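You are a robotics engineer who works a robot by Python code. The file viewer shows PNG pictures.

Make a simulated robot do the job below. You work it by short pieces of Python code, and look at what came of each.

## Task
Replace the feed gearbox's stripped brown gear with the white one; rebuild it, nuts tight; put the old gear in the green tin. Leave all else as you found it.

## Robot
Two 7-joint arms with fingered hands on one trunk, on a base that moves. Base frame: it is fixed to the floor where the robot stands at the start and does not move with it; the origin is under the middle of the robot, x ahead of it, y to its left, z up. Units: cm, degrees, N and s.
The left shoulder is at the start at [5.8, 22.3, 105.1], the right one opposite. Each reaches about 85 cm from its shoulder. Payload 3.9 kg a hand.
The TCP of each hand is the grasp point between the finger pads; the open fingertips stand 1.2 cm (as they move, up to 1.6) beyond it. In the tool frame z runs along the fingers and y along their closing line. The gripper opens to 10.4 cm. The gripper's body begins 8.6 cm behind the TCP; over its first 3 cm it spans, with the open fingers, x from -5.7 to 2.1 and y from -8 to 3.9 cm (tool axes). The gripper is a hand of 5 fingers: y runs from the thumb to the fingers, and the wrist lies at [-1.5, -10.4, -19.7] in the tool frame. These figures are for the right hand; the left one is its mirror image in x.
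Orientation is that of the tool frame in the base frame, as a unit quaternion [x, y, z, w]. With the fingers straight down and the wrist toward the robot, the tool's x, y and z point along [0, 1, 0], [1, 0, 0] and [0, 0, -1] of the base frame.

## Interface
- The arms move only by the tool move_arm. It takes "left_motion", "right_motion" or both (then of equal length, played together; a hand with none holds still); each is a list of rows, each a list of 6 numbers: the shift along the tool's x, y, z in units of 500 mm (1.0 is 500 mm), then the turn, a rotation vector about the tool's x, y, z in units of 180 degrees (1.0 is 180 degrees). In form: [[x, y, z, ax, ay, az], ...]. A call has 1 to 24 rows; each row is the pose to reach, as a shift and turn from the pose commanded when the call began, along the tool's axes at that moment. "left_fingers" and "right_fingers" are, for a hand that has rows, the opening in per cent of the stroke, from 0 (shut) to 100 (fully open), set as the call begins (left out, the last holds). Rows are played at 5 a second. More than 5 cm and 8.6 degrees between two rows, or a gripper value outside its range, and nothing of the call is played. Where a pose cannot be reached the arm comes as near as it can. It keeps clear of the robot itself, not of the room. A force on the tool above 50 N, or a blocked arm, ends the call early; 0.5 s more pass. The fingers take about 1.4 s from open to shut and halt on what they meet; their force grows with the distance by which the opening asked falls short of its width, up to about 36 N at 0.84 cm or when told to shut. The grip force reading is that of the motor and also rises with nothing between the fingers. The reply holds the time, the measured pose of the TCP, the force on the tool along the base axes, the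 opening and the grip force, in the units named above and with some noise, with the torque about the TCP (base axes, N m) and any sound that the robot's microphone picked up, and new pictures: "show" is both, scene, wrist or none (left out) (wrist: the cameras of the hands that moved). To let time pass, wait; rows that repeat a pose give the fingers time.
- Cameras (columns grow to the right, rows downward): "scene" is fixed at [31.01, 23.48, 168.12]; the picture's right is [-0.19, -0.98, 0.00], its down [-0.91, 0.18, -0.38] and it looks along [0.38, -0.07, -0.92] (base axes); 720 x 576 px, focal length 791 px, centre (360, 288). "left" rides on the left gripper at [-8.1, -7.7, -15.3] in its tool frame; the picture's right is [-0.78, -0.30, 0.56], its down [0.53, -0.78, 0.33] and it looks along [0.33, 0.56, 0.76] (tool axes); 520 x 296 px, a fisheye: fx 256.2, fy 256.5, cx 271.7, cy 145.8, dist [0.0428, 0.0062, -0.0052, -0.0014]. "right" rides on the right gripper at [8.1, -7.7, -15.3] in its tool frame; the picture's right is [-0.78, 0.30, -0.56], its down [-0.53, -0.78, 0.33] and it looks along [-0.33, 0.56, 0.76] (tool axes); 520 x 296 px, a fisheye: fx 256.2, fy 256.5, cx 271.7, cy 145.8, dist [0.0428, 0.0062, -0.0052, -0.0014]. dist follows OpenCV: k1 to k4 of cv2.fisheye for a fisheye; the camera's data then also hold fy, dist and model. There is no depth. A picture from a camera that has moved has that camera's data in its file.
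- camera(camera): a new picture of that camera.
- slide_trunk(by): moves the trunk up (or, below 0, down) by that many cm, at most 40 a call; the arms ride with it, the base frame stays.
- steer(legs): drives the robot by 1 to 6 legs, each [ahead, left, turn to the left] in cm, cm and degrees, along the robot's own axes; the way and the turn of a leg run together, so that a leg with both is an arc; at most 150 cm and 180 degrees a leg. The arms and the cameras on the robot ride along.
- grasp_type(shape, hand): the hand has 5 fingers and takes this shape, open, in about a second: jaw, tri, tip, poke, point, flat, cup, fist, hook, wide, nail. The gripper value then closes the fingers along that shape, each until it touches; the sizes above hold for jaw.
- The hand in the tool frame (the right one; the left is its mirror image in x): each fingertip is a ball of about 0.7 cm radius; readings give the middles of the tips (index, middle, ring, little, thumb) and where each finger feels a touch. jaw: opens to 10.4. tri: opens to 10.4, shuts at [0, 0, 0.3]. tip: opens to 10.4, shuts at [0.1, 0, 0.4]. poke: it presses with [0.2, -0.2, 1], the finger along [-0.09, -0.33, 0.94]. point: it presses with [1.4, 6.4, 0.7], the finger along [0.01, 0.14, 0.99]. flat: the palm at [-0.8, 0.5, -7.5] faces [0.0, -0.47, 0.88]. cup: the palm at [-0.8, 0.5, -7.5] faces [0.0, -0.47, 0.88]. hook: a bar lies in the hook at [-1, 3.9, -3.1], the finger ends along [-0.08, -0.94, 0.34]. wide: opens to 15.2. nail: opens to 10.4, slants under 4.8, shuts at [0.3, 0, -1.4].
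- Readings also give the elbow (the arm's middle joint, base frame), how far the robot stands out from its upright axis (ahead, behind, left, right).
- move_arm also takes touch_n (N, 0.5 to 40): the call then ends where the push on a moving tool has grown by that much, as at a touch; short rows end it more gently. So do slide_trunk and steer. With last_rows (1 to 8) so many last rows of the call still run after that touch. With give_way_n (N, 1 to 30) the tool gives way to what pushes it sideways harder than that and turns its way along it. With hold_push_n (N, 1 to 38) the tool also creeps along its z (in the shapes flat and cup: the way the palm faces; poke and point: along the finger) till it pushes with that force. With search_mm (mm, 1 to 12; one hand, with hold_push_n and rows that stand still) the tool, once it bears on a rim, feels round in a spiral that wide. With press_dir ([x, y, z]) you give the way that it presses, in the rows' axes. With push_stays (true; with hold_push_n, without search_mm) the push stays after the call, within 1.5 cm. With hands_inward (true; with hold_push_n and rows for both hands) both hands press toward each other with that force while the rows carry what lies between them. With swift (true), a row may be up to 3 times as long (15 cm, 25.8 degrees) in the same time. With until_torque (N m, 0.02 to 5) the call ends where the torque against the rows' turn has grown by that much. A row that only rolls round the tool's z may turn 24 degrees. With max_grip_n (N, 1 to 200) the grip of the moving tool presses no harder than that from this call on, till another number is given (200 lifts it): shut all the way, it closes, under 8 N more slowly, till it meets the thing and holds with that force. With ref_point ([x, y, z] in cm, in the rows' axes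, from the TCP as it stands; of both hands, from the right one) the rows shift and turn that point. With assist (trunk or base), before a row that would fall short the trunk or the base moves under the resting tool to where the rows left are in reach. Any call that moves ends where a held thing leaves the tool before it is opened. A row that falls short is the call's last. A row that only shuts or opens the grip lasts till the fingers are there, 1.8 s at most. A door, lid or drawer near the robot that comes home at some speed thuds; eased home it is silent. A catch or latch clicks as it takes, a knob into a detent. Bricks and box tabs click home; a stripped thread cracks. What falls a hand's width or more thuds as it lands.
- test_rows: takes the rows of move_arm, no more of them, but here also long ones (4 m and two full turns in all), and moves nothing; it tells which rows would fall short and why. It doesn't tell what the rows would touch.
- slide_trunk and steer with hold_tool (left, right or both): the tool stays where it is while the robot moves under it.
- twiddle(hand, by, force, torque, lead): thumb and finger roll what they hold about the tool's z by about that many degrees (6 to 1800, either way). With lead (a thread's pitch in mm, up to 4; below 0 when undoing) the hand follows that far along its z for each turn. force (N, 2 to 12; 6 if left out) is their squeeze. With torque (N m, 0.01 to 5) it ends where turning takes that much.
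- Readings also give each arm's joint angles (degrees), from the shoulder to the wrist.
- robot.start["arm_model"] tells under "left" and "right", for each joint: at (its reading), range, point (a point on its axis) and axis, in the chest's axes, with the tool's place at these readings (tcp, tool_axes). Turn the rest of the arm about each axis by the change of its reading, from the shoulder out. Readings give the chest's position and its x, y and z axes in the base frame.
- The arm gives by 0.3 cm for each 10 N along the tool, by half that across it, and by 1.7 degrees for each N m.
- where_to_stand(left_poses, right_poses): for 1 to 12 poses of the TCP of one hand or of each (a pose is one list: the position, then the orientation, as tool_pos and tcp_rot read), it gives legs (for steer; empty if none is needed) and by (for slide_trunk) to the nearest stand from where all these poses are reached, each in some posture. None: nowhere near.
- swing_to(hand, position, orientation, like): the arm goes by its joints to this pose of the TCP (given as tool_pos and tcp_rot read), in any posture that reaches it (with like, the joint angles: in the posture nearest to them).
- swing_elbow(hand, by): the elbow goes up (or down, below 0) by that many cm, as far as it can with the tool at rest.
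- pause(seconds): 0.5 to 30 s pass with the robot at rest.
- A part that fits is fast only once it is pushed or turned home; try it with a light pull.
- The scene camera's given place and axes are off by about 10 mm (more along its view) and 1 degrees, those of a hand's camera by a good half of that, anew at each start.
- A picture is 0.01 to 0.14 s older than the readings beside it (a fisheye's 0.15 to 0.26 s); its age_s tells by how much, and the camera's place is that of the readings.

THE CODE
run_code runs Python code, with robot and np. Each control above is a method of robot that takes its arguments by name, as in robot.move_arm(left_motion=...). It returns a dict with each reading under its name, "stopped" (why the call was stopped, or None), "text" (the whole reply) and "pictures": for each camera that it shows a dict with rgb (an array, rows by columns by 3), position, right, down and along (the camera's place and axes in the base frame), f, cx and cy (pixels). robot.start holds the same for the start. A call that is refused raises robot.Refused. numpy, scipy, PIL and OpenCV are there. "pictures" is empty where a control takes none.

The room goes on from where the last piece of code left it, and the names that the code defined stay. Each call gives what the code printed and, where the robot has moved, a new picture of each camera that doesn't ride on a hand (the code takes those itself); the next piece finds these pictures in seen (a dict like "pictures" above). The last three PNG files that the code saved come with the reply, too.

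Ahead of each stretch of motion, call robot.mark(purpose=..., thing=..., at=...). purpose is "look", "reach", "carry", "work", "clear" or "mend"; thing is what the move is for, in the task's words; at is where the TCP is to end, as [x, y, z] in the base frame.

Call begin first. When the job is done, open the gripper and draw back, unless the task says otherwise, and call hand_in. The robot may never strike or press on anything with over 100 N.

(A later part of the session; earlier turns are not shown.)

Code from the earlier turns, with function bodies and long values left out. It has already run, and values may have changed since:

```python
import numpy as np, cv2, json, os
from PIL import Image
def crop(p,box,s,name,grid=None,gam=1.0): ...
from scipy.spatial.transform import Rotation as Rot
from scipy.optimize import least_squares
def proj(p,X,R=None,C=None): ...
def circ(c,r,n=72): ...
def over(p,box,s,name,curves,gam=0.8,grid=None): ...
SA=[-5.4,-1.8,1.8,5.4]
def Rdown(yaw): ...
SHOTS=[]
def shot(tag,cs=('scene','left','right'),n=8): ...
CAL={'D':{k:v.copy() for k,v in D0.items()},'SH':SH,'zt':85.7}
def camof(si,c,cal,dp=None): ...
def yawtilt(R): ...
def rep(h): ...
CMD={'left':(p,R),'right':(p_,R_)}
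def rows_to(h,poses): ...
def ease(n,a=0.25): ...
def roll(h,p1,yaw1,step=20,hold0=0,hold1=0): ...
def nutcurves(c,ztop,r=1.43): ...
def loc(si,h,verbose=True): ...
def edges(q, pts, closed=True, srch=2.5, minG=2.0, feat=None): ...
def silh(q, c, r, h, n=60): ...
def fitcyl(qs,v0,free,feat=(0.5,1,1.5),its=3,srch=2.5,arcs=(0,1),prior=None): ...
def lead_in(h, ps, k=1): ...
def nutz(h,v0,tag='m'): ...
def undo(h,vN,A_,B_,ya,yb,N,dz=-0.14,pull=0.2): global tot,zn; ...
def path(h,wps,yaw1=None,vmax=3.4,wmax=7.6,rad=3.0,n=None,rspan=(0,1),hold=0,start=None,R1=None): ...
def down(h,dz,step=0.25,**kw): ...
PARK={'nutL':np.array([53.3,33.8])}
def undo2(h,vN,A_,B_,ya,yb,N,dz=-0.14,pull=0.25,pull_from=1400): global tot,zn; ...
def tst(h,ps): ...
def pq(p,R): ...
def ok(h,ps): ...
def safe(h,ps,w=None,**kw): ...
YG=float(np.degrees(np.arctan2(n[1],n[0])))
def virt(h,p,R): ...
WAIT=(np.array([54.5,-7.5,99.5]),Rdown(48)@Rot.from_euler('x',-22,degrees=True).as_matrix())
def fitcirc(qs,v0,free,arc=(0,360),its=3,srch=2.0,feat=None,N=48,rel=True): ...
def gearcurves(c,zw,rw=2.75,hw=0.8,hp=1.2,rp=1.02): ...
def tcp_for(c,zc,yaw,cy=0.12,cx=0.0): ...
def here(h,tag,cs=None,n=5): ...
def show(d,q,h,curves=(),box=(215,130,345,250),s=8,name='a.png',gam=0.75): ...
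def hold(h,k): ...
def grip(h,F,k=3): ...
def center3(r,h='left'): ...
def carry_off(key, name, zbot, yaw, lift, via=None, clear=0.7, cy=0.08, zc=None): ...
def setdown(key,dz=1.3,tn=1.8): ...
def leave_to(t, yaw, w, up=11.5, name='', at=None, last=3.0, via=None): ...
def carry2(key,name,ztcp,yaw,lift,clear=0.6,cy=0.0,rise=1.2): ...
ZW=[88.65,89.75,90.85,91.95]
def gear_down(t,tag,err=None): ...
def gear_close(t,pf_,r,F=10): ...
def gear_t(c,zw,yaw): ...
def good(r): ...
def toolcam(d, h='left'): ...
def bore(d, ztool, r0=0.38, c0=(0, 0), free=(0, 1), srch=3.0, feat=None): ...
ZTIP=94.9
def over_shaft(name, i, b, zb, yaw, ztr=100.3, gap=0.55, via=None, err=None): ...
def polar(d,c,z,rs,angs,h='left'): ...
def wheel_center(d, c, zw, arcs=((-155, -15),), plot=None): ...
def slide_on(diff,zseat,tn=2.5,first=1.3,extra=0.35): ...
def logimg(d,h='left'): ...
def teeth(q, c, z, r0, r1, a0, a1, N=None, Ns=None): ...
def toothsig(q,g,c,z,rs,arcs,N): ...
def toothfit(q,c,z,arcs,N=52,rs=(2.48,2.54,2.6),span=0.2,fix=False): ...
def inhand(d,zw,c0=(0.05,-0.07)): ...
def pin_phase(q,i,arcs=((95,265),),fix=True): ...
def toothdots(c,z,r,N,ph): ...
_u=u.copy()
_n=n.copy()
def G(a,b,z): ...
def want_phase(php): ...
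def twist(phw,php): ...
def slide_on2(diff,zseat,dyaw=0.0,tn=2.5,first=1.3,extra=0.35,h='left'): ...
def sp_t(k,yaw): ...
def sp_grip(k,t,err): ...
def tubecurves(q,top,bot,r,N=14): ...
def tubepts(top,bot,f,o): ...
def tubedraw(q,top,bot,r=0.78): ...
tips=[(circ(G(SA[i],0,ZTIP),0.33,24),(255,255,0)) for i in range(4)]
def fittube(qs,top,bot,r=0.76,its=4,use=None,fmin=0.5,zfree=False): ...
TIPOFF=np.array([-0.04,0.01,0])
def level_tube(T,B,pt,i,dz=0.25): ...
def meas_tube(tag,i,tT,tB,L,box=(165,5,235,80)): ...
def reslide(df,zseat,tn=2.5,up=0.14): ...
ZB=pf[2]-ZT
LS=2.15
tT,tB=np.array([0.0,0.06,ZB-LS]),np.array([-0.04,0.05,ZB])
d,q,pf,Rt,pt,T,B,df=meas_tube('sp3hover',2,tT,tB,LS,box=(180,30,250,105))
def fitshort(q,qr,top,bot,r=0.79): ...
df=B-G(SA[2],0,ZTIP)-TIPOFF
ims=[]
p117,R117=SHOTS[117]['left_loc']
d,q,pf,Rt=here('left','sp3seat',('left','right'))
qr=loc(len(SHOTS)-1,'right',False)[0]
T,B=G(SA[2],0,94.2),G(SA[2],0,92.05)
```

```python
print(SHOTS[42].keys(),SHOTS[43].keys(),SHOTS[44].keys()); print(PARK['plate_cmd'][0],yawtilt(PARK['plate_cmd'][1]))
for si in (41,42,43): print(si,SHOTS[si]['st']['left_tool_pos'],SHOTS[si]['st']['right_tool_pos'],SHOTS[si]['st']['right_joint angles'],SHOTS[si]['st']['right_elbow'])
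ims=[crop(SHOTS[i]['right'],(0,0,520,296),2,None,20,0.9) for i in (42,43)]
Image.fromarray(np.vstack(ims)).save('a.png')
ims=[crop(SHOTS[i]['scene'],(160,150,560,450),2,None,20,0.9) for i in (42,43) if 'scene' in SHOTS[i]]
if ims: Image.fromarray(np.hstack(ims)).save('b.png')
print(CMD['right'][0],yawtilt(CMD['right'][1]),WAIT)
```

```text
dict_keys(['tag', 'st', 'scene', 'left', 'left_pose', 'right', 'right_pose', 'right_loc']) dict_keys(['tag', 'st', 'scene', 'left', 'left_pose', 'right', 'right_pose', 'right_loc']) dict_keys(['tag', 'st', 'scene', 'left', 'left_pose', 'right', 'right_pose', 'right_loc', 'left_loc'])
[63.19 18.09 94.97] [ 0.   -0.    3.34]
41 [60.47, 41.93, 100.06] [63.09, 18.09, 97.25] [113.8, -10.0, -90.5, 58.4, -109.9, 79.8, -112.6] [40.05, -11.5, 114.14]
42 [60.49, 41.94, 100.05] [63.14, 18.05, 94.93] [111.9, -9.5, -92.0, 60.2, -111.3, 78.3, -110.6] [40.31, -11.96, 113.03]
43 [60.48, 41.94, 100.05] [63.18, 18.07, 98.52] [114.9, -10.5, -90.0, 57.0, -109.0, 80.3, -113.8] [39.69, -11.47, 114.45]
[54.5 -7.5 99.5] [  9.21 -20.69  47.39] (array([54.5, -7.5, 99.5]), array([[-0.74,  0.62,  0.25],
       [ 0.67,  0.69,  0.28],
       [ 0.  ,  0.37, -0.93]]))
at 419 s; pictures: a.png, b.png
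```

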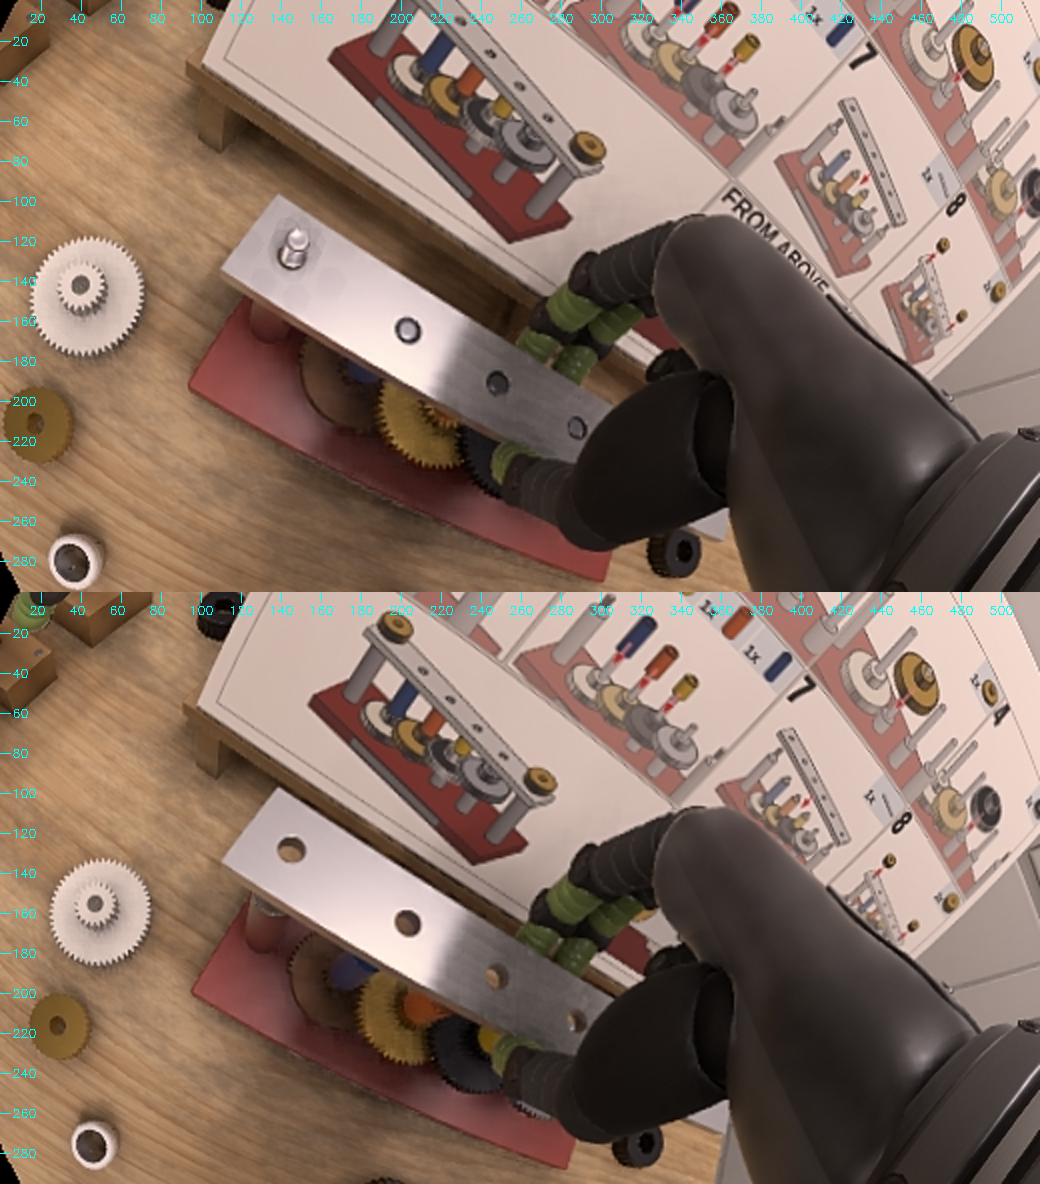

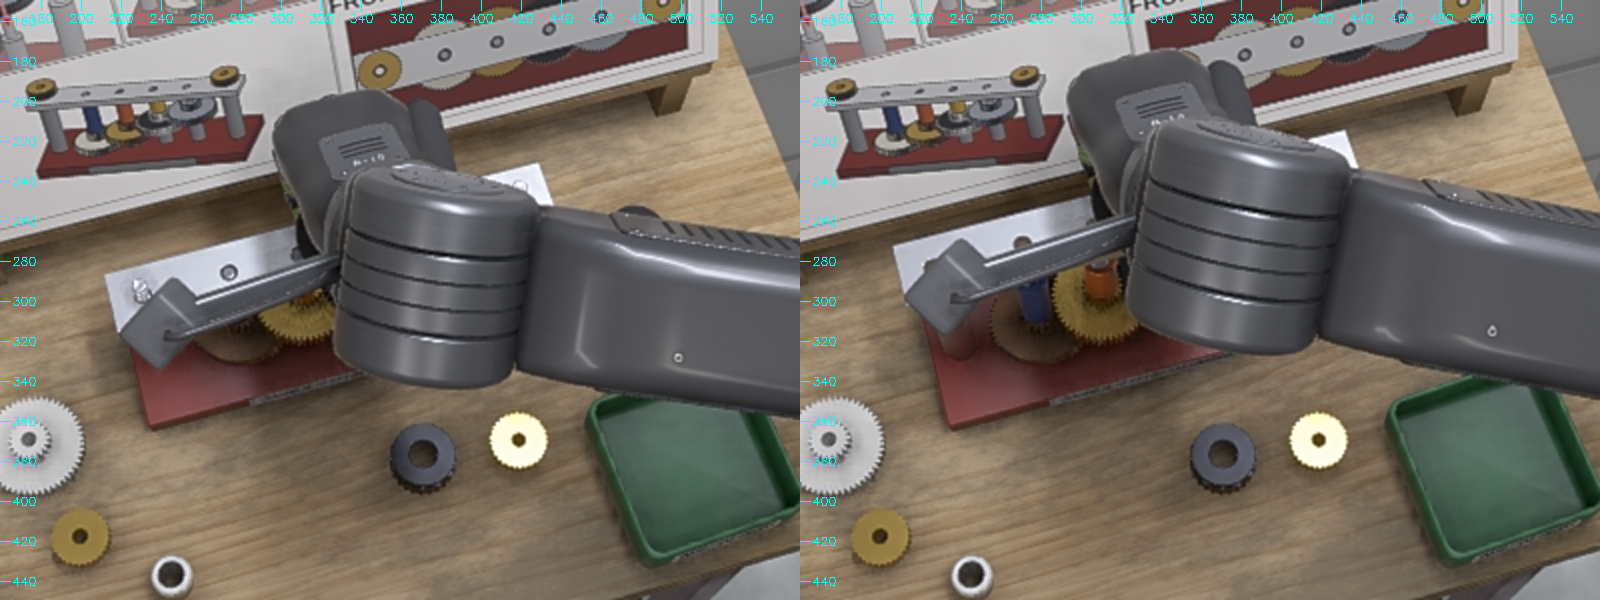

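```python
base=SHOTS[115]['left']['rgb']
pl=np.array([G(a,b,97.8) for a in np.linspace(-11.3,11.3,40) for b in (-1.6,1.6)]); st=np.array([G(a,0,z) for a in (-9.75,9.75) for z in np.linspace(87,96.5,12)])
ims=[]
for tp,yw in (((53.4,35.5,97),-20),((53.4,35.5,102),-20),((56,38,102),-20),((58,40,100),-15),((56,37,104),-35),((58,38,104),-45)):
    qq=virt('left',tp,Rdown(yw)); qq['rgb']=base
    print(tp,yw,'cam',qq['position'])
    ims.append(over(qq,(0,0,520,296),1,None,[pl,(st,(255,0,0))]))
Image.fromarray(np.vstack([np.hstack(ims[:3]),np.hstack(ims[3:])])).save('a.png')
print(virt('right',G(0,0,98),Rdown(YG))['position'])
```

```text
(53.4, 35.5, 97) -20 cam [ 43.41  30.35 112.26]
(53.4, 35.5, 102) -20 cam [ 43.41  30.35 117.26]
(56, 38, 102) -20 cam [ 46.01  32.85 117.26]
(58, 40, 100) -15 cam [ 48.5   34.   115.26]
(56, 37, 104) -35 cam [ 45.02  34.61 119.26]
(58, 38, 104) -45 cam [ 46.77  37.55 119.26]
[ 55.93  25.68 113.34]
at 419 s; pictures: a.png
```

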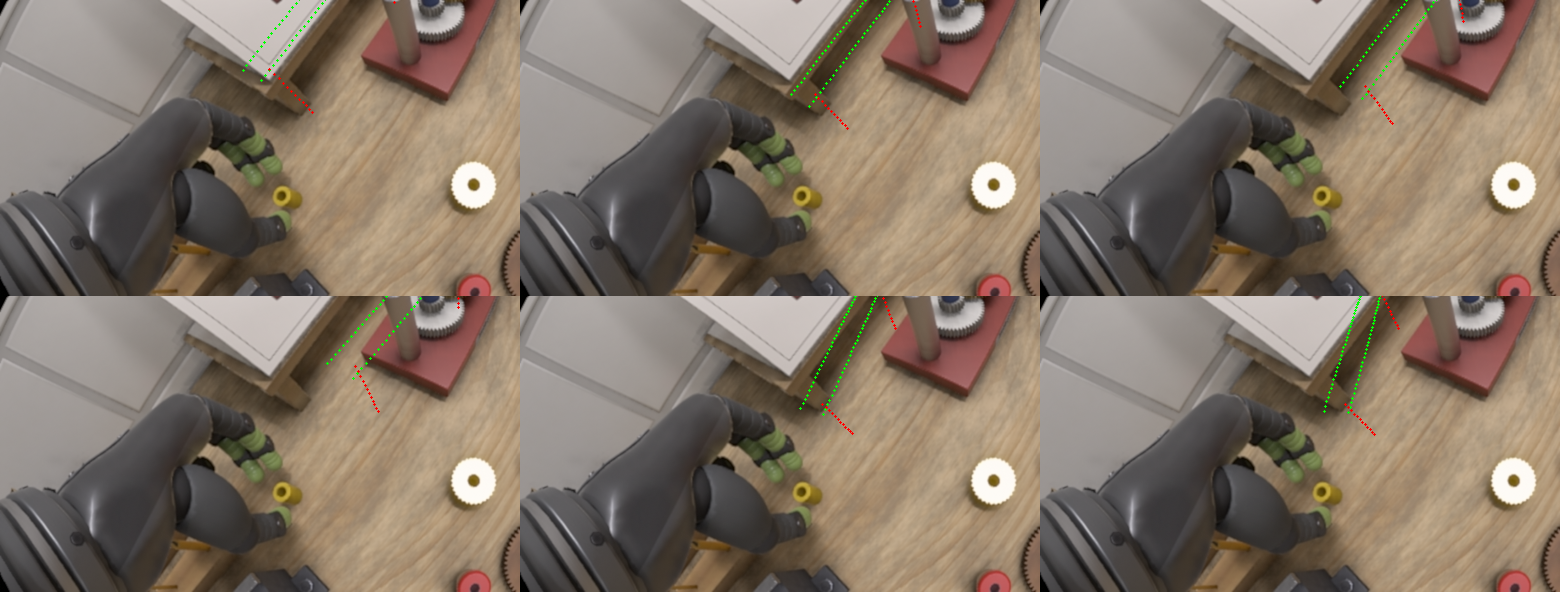

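```python
ims=[]
def Rp(yw,pitch): return Rdown(yw)@Rot.from_euler('x',-pitch,degrees=True).as_matrix()
for tp,yw,pi_ in (((53.4,35.5,98),-25,20),((53.4,35.5,97),-30,24),((53.4,36,99),-25,16)):
    qq=virt('left',tp,Rp(yw,pi_)); qq['rgb']=base
    print(tp,yw,'cam',qq['position'],'wrist',np.array(tp)+Rp(yw,pi_)@[1.5,-10.4,-19.7])
    ims.append(over(qq,(0,0,520,296),1,None,[pl,(st,(255,0,0))]))
    p,R=CMD['left']
    ps=[(p+[0,0,0.03],R),(p+[0,0,0.15],R),(p+[0,0,1.0],R)]
    rest=path('left',[np.array([p[0],p[1],100.5]),np.array([55.5,30,100.5]),np.array(tp)],start=ps[-1],R1=Rp(yw,pi_),rad=3,vmax=3.6,rspan=(0.25,1))
    print(len(rest),tst('left',ps+rest))
Image.fromarray(np.hstack(ims)).save('a.png')
```

```text
(53.4, 35.5, 98) -25 cam [ 38.69  33.25 109.73] wrist [ 39.07  43.84 112.95]
11 every row is in reach
(53.4, 35.5, 97) -30 cam [ 37.86  34.93 107.84] wrist [ 38.98  45.56 110.77]
11 every row is in reach
(53.4, 36, 99) -25 cam [ 39.46  33.39 111.57] wrist [ 40.05  43.88 115.07]
11 every row is in reach
at 419 s; pictures: scene, a.png
```

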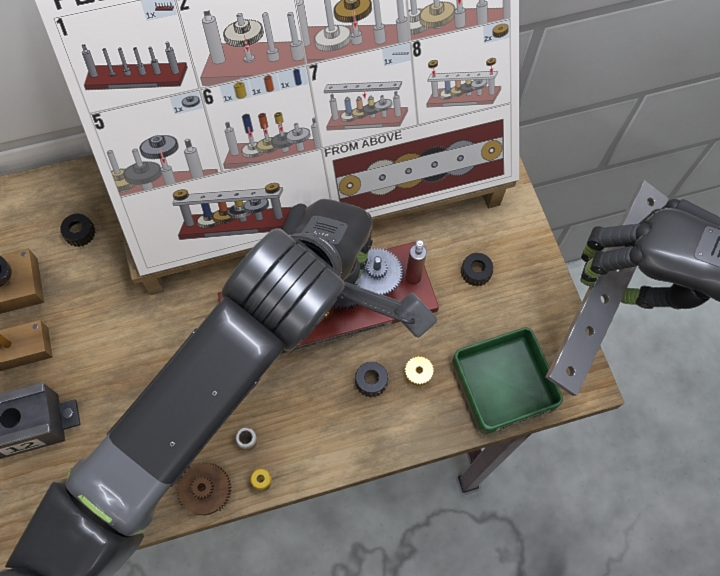

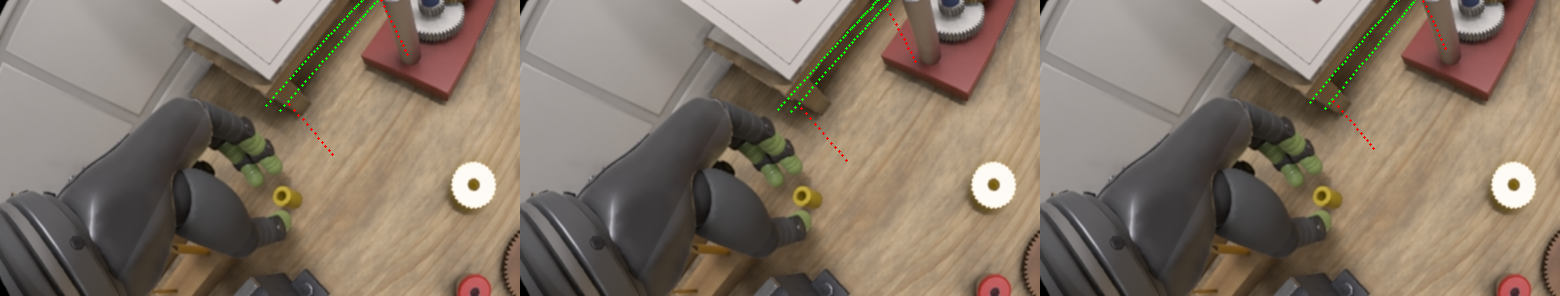

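```python
tp=np.array([53.4,35.5,100.0]); RL=Rp(-28,27)
qq=virt('left',tp,RL); print(proj(qq,np.array([G(a,b,97.8) for a in (-11.3,11.3) for b in (-1.6,1.6)])))
robot.mark(purpose='clear',thing='yellow spacer',at=[float(x) for x in tp])
p,R=CMD['left']
ps=[(p+[0,0,0.03],R),(p+[0,0,0.15],R),(p+[0,0,1.0],R)]
rest=path('left',[np.array([p[0],p[1],100.0]),tp],start=ps[-1],R1=RL,rad=3,vmax=3.4,rspan=(0.2,1),hold=1)
r=safe('left',ps+rest,w=2.7)
d=shot('preplate',n=8); si=len(SHOTS)-1
ql,ptl,Rtl=loc(si,'left'); qr,ptr,Rtr=loc(si,'right'); qs=camof(si,'scene',CAL)
cv=[circ(G(SA[i],0,ZTIP),0.35,16) for i in range(4)]+[circ(G(a,0,96.5),0.35,16) for a in (-9.75,9.75)]
over(ql,(250,10,450,190),6,'a.png',cv,gam=0.8)
over(qs,(205,220,455,375),5,'b.png',cv,gam=0.8)
over(qr,(140,0,270,140),7,'c.png',cv,gam=0.8)
```

```text
[[294.58 132.92]
 [280.88 128.87]
 [396.47  16.19]
 [379.71  20.03]]
t 423.7 left [53.56 35.48 99.94] [ -6.61 -26.5  -27.44] F [-0.2, -0.1, 0.1] T [-0.03, 0.02, 0.0] w 2.5 g 0.0
loc 120 left 274 dp [-0.13  0.08 -0.01  0.   -0.01 -0.  ] tool [53.58 35.63 99.98] [ -6.6  -26.51 -27.43]
loc 120 right 158 dp [ 0.    0.19 -0.18  0.01 -0.09  0.15] tool [54.37 -7.67 99.56] [  9.33 -20.44  47.53]
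at 424 s; pictures: scene, a.png, b.png, c.png
```

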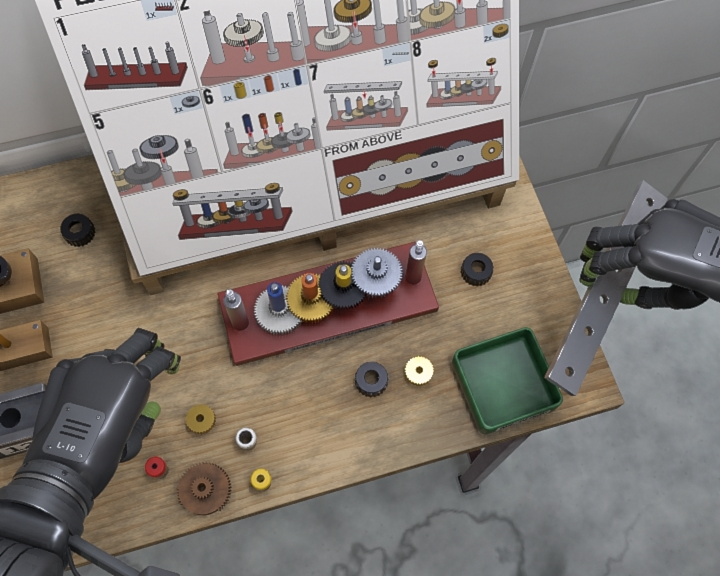

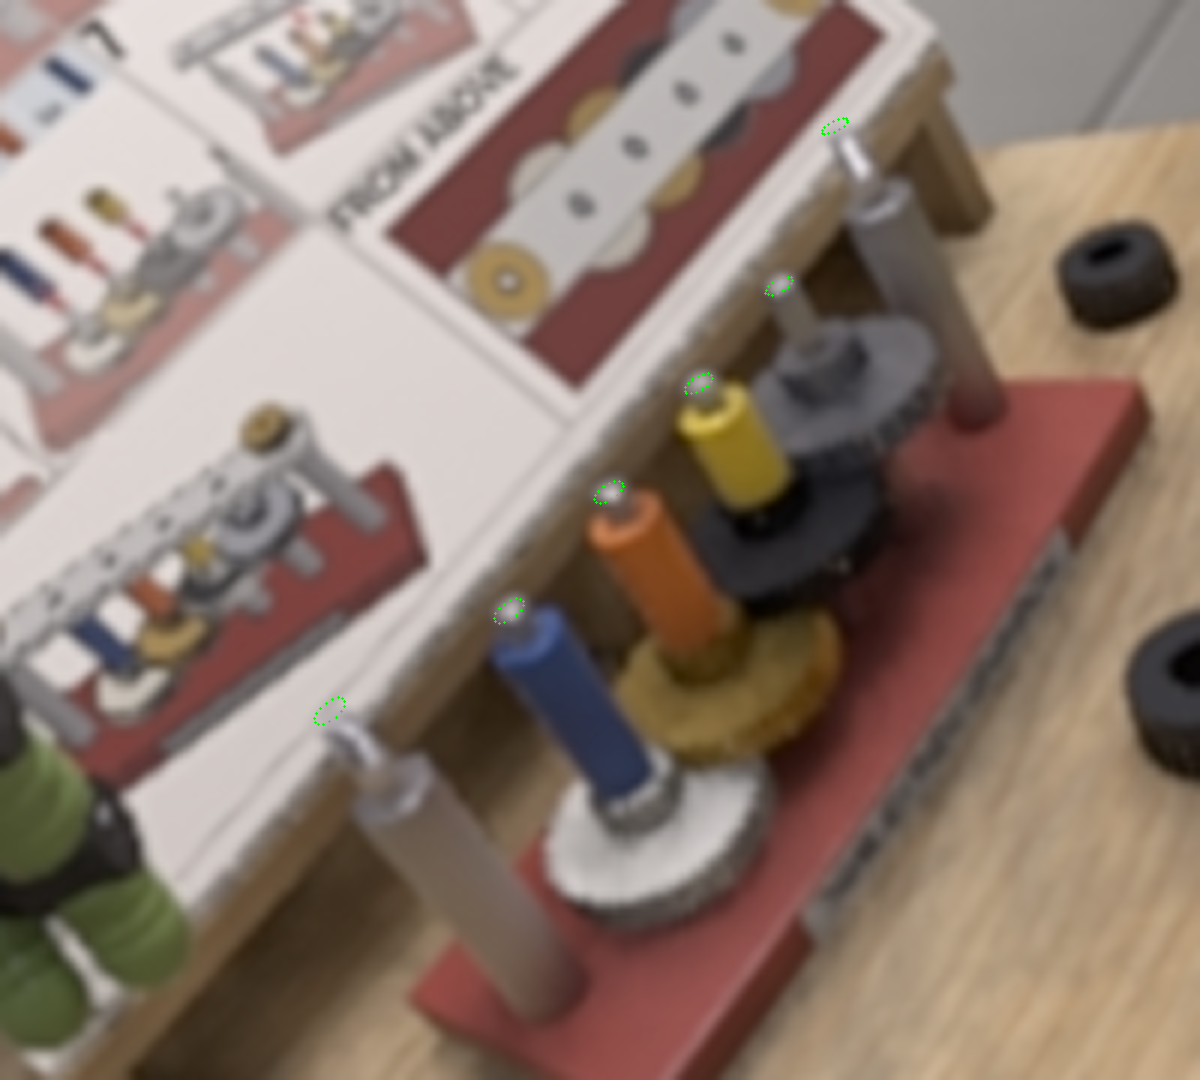

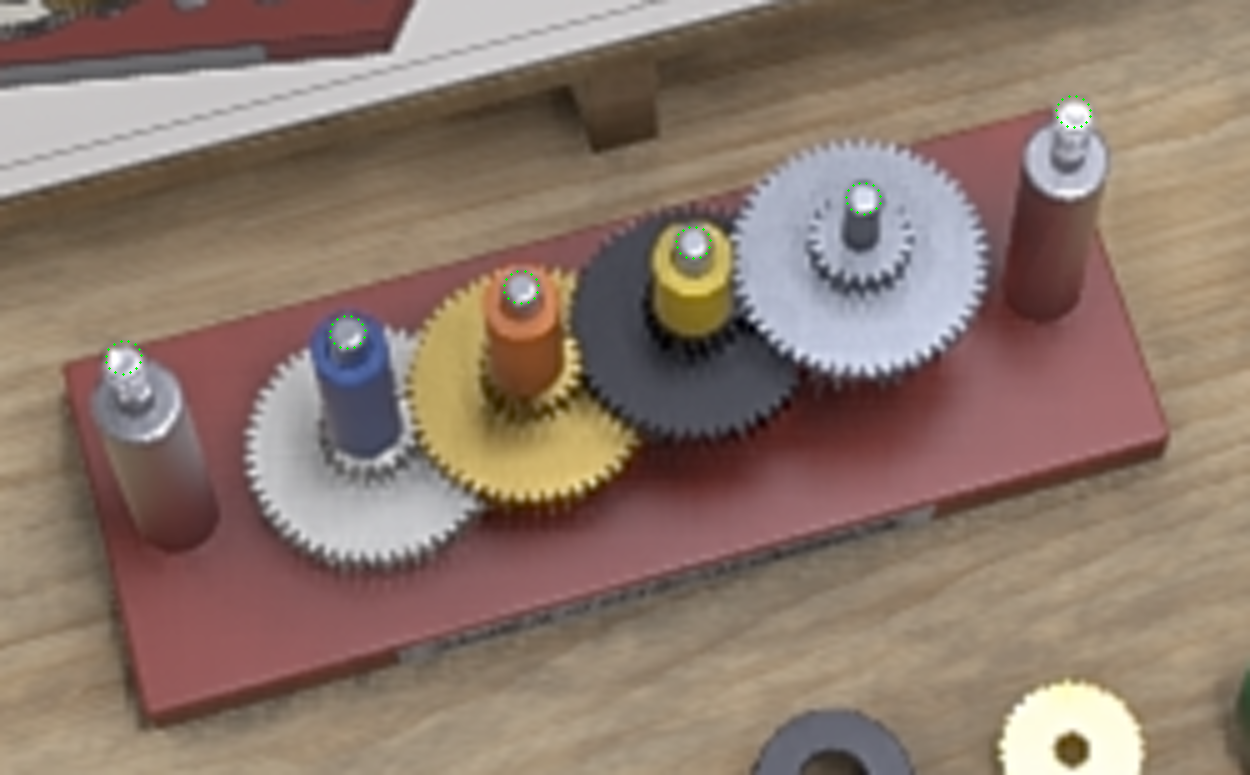

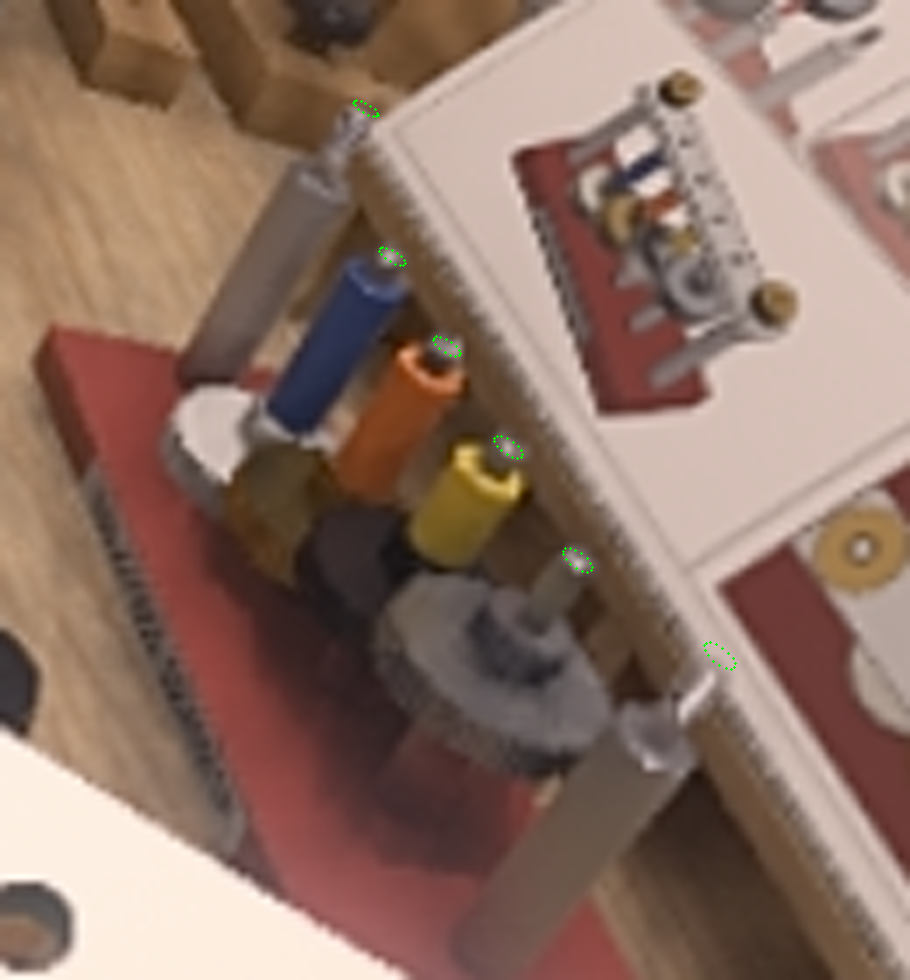

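```python
pc,Rc=PARK['plate_cmd']
hov=np.array([pc[0],pc[1],98.0])
ps=path('right',[np.array([57.5,9.5,101.0]),np.array([pc[0],pc[1],101.0]),hov],R1=Rc,rad=3.0,vmax=2.4,wmax=5.0,rspan=(0.0,0.8),hold=2)
print(len(ps))
for p_,R_ in ps[::2]: print(p_,[ (p_+R_@[s*11.3,1.6,0.7]).round(1) for s in (1,-1)])
print(robot.test_rows(right_motion=rows_to('right',ps))['text'][:600])
```

```text
19
[54.55 -7.19 99.53] [array([47.4,  1.7, 99.5]), array([ 64.1, -13.6,  99.4])]
[54.94 -5.02 99.72] [array([48.5,  4.4, 99.8]), array([ 64. , -12. ,  99.4])]
[ 55.67  -0.85 100.09] [array([ 50.5,   9.4, 100.2]), array([63.6, -9.1, 99.5])]
[ 56.48   3.72 100.49] [array([ 53. ,  14.6, 100.6]), array([63. , -5.6, 99.7])]
[ 57.39   8.27 100.87] [array([ 55.5,  19.6, 100.7]), array([ 62.4,  -2. , 100. ])]
[ 59.44  12.43 101.  ] [array([ 59.3,  23.9, 100.6]), array([ 62.8,   1.5, 100.2])]
[ 62.    16.3  100.96] [array([ 62.9,  27.7, 100.3]), array([ 64.3,   5.1, 100.3])]
[63.19 18.09 99.11] [array([64.1, 29.5, 98.4]), array([65.4,  6.9, 98.4])]
[63.19 18.09 98.  ] [array([64.1, 29.5, 97.3]), array([65.4,  6.9, 97.3])]
[63.19 18.09 98.  ] [array([64.1, 29.5, 97.3]), array([65.4,  6.9, 97.3])]
every row is in reach
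right fingertips at the last pose, as now bent (base frame): [[64.9, 19.1, 97.6], [65.1, 17.3, 97.7], [62.7, 15.6, 104.5], [62.7, 14.4, 105.0], [60.9, 18.0, 97.7]]
at 424 s; pictures: scene
```

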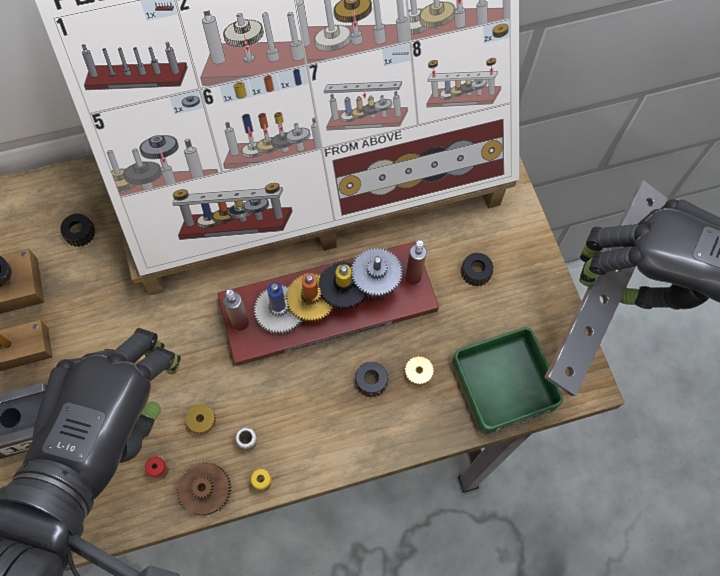

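```python
robot.mark(purpose='carry',thing='top plate',at=[float(x) for x in pc])
hov=np.array([pc[0],pc[1],98.1])
ps=path('right',[np.array([57.5,9.5,101.0]),np.array([pc[0],pc[1],101.0]),hov],R1=Rc,rad=2.2,vmax=2.3,wmax=5.0,rspan=(0.0,0.8),hold=3)
r=safe('right',ps)
d=shot('platehover',n=8); si=len(SHOTS)-1
ql,ptl,Rtl=loc(si,'left'); qr,ptr,Rtr=loc(si,'right'); qs=camof(si,'scene',CAL)
ims=[crop(SHOTS[i]['right'],(90,80,380,290),3,None,20,1.0) for i in (43,si)]
Image.fromarray(np.hstack(ims)).save('a.png')
over(ql,(250,0,450,190),6,'b.png',cv,gam=0.8)
print(SHOTS[42]['right_loc'][0],yawtilt(SHOTS[42]['right_loc'][1]),SHOTS[43]['right_loc'][0],yawtilt(SHOTS[43]['right_loc'][1]))
```

```text
t 428.0 right [63.1  18.21 97.98] [ 0.12 -0.01  3.78] F [-0.2, 1.0, -1.8] T [0.02, -0.01, 0.0] w 2.54 g 17.9 right_mean force=[0.13, 0.24, -1.16] right_touch=[[0.81, 1.48, 0.44], [-0.86, 1.5, 0.32], None, None, [0.09, -1.72, 0.28]]
loc 121 left 214 dp [ 0.04 -0.   -0.09 -0.12 -0.    0.01] tool [53.57 35.61 99.97] [ -6.63 -26.53 -27.42]
loc 121 right 451 dp [ 0.01 -0.02  0.03 -0.14  0.05  0.07] tool [63.11 18.18 97.97] [0.07 0.05 3.63]
[63.11 18.07 94.93] [-0.13 -0.02  3.16] [63.21 18.07 98.32] [-0.13  0.06  3.14]
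at 428 s; pictures: scene, a.png, b.png
```

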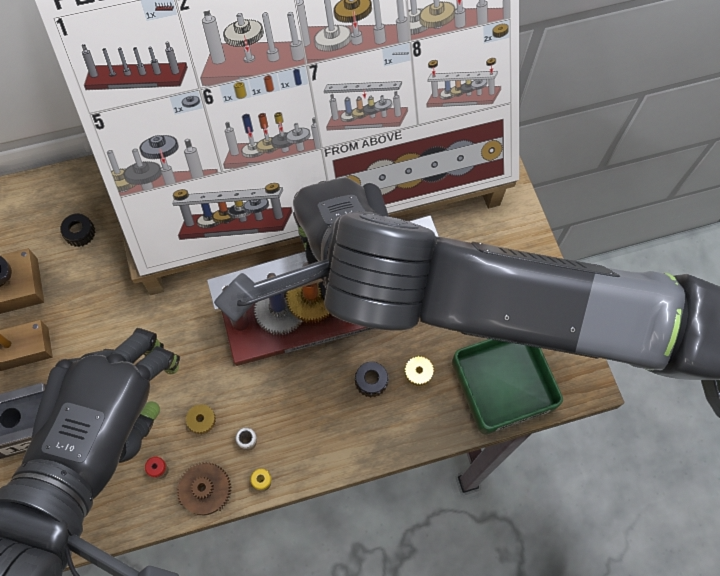

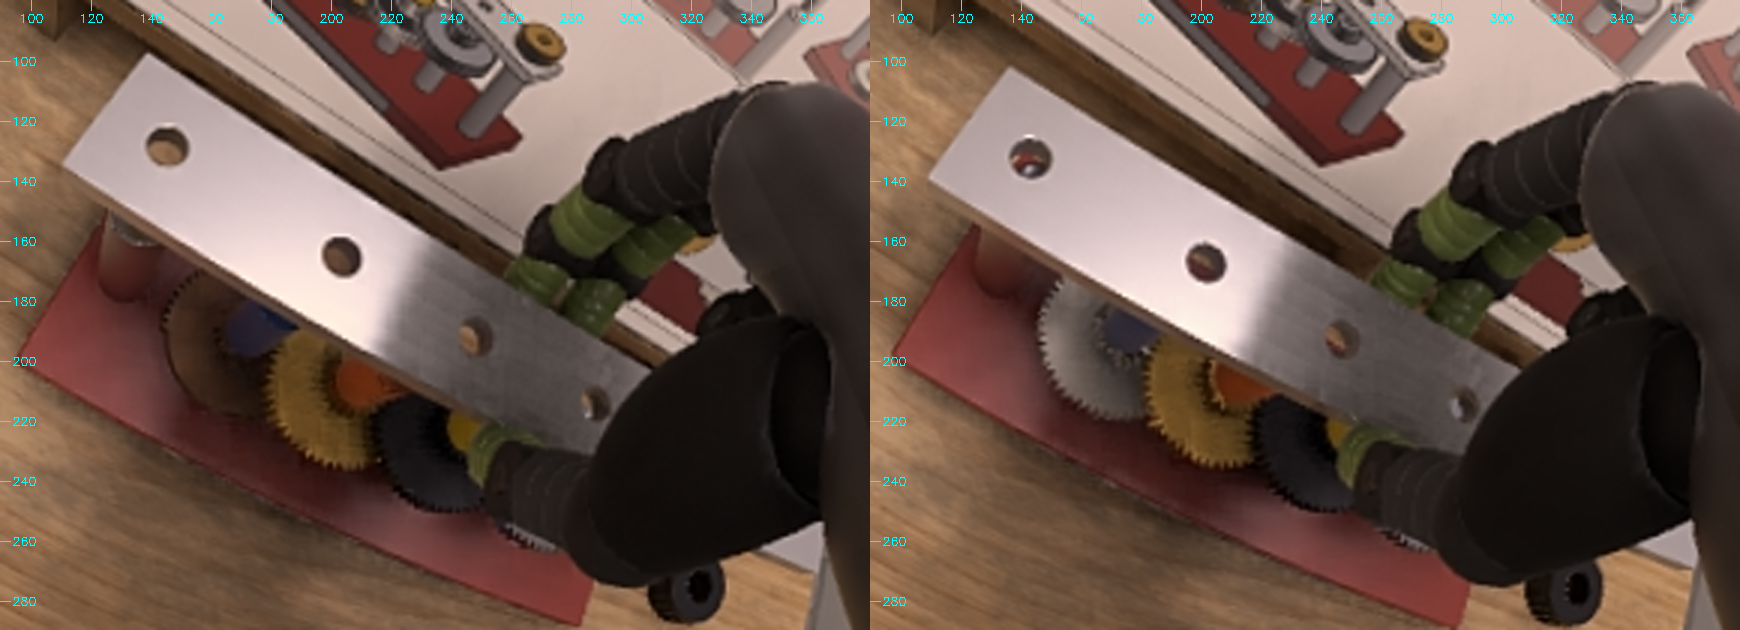

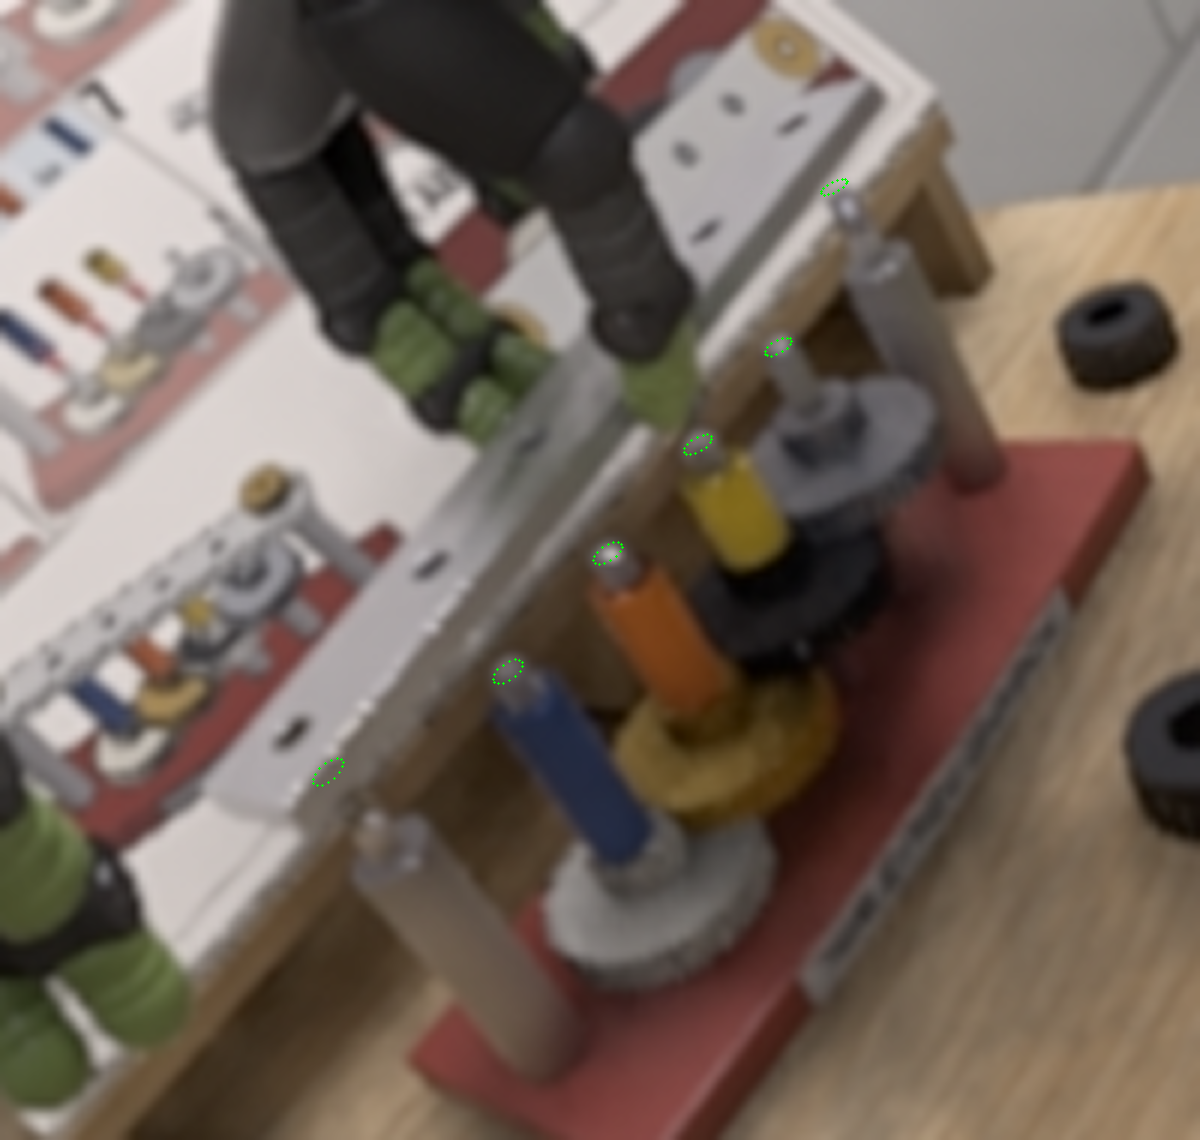

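```python
U3=np.array([_u[0],_u[1],0.]);N3=np.array([_n[0],_n[1],0.]);BP=np.c_[U3,N3,[0,0,1.]]   # plate axes: a,b,up
HA=[-9.75,-5.4,-1.8,1.8,5.4,9.75]
def PL(v,X):  # v: shift a,b,z ; rotvec deg about a,b,up ; origin at the top face's middle
    return G(0,0,95.05)+(Rot.from_rotvec(np.radians(v[3:6])).apply(X)+v[:3])@BP.T
def pfeat(m,name):
    Lh,W,rh=m[:3]; N_=24
    if name[0]=='h':
        a=np.linspace(0,2*np.pi,N_,endpoint=False); return np.c_[HA[int(name[1])]+rh*np.cos(a),rh*np.sin(a),0*a]
    k,a0,a1=name
    s=np.linspace(a0,a1,N_)
    return {'back':np.c_[s,0*s+W,0*s],'front':np.c_[s,0*s-W,0*s],'fb':np.c_[s,0*s-W,0*s-0.8],'L':np.c_[0*s-Lh,s,0*s],'R':np.c_[0*s+Lh,s,0*s]}[k]
def pfit(views,v,m,free,mfree=(),its=4,s0=3.0,pts=()):
    v=np.array(v,float); m=np.array(m,float); free=list(free); mfree=list(mfree)
    for it in range(its):
        E=[]
        for q,names in views:
            for nm in names:
                e=edges(q,PL(v,pfeat(m,nm)),srch=s0 if it==0 else 1.5,minG=3)
                if e: E.append((q,nm,[x[0] for x in e],np.array([x[1] for x in e]),np.array([x[2] for x in e]),np.array([x[3] for x in e])))
        def f(z,sep=False):
            v_=v.copy(); m_=m.copy(); v_[free]=z[:len(free)]; m_[mfree]=z[len(free):]
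            o=[((proj(q,PL(v_,pfeat(m_,nm)[ii]))-uv)*nr).sum(1)/0.3*np.sqrt(np.minimum(g/8,1)) for q,nm,ii,uv,nr,g in E]
            o+=[(proj(q,PL(v_,np.array([[HA[k],0,0.]])))[0]-uv)/0.08 for q,k,uv in pts]
            return o if sep else np.concatenate(o)
        o=least_squares(f,np.r_[v[free],m[mfree]],loss='soft_l1'); v[free]=o.x[:len(free)]; m[mfree]=o.x[len(free):]
    res=f(o.x,True); print('  res',[(e[1] if e[1][0]=='h' else e[1][0],len(x),round(np.median(x)*0.3,2)) for e,x in zip(E,res)],[ (x*0.08).round(2) for x in res[len(E):]])
    return v,m
def pdraw(v,m): return [PL(v,pfeat(m,f'h{i}')) for i in range(6)]+[PL(v,pfeat(m,x)) for x in (('back',-m[0],0),('back',0,m[0]),('front',-m[0],0),('front',0,m[0]),('fb',-m[0],0),('fb',0,m[0]),('L',-m[1],m[1]),('R',-m[1],m[1]))]
RV=['h0','h1','h2','h3',('back',-11,-2.5),('front',-11,-1.5),('L',-1.3,1.3)]
SV=[('back',-11,-3),('back',8.3,11),('L',-0.8,1.3),('R',0.2,1.4)]
q42=camof(42,'right',CAL); s42=camof(42,'scene',CAL)
v42,m42=pfit([(q42,RV[1:]),(s42,SV+['h1'])],np.zeros(6),[11.35,1.6,0.45],[0,1,5],[0,1,2]); print(v42,m42)
q43=camof(43,'right',CAL); s43=camof(43,'scene',CAL)
v43,_=pfit([(q43,RV),(s43,SV)],[0,0.1,3.4,0,0,0],m42,range(6)); print('43',v43)
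ims=[over(q42,(90,80,380,290),3,None,pdraw(v42,m42)),over(q43,(90,80,380,290),3,None,pdraw(v43,m42))]
Image.fromarray(np.hstack(ims)).save('a.png')
over(s42,(200,200,460,340),5,'b.png',pdraw(v42,m42))
```

```text
res [('h1', 24, np.float64(0.03)), ('h2', 24, np.float64(-0.05)), ('h3', 24, np.float64(0.04)), ('back', 24, np.float64(-0.04)), ('front', 24, np.float64(-0.04)), ('L', 24, np.float64(0.04)), ('back', 24, np.float64(-0.01)), ('back', 24, np.float64(0.03)), ('L', 24, np.float64(-0.04)), ('R', 24, np.float64(0.03)), ('h1', 24, np.float64(-0.02))] []
[ 0.01 -0.04  0.    0.    0.    0.06] [11.4   1.6   0.45]
  res [('h0', 24, np.float64(-0.12)), ('h1', 24, np.float64(-0.09)), ('h2', 24, np.float64(-0.15)), ('h3', 20, np.float64(-0.12)), ('back', 24, np.float64(0.06)), ('front', 24, np.float64(-0.06)), ('L', 24, np.float64(0.22)), ('back', 24, np.float64(-0.27)), ('back', 19, np.float64(-0.09)), ('L', 24, np.float64(-0.24)), ('R', 24, np.float64(-0.05))] []
43 [ 0.01  0.04  3.4   0.38 -0.58 -0.14]
at 428 s; pictures: a.png, b.png
```

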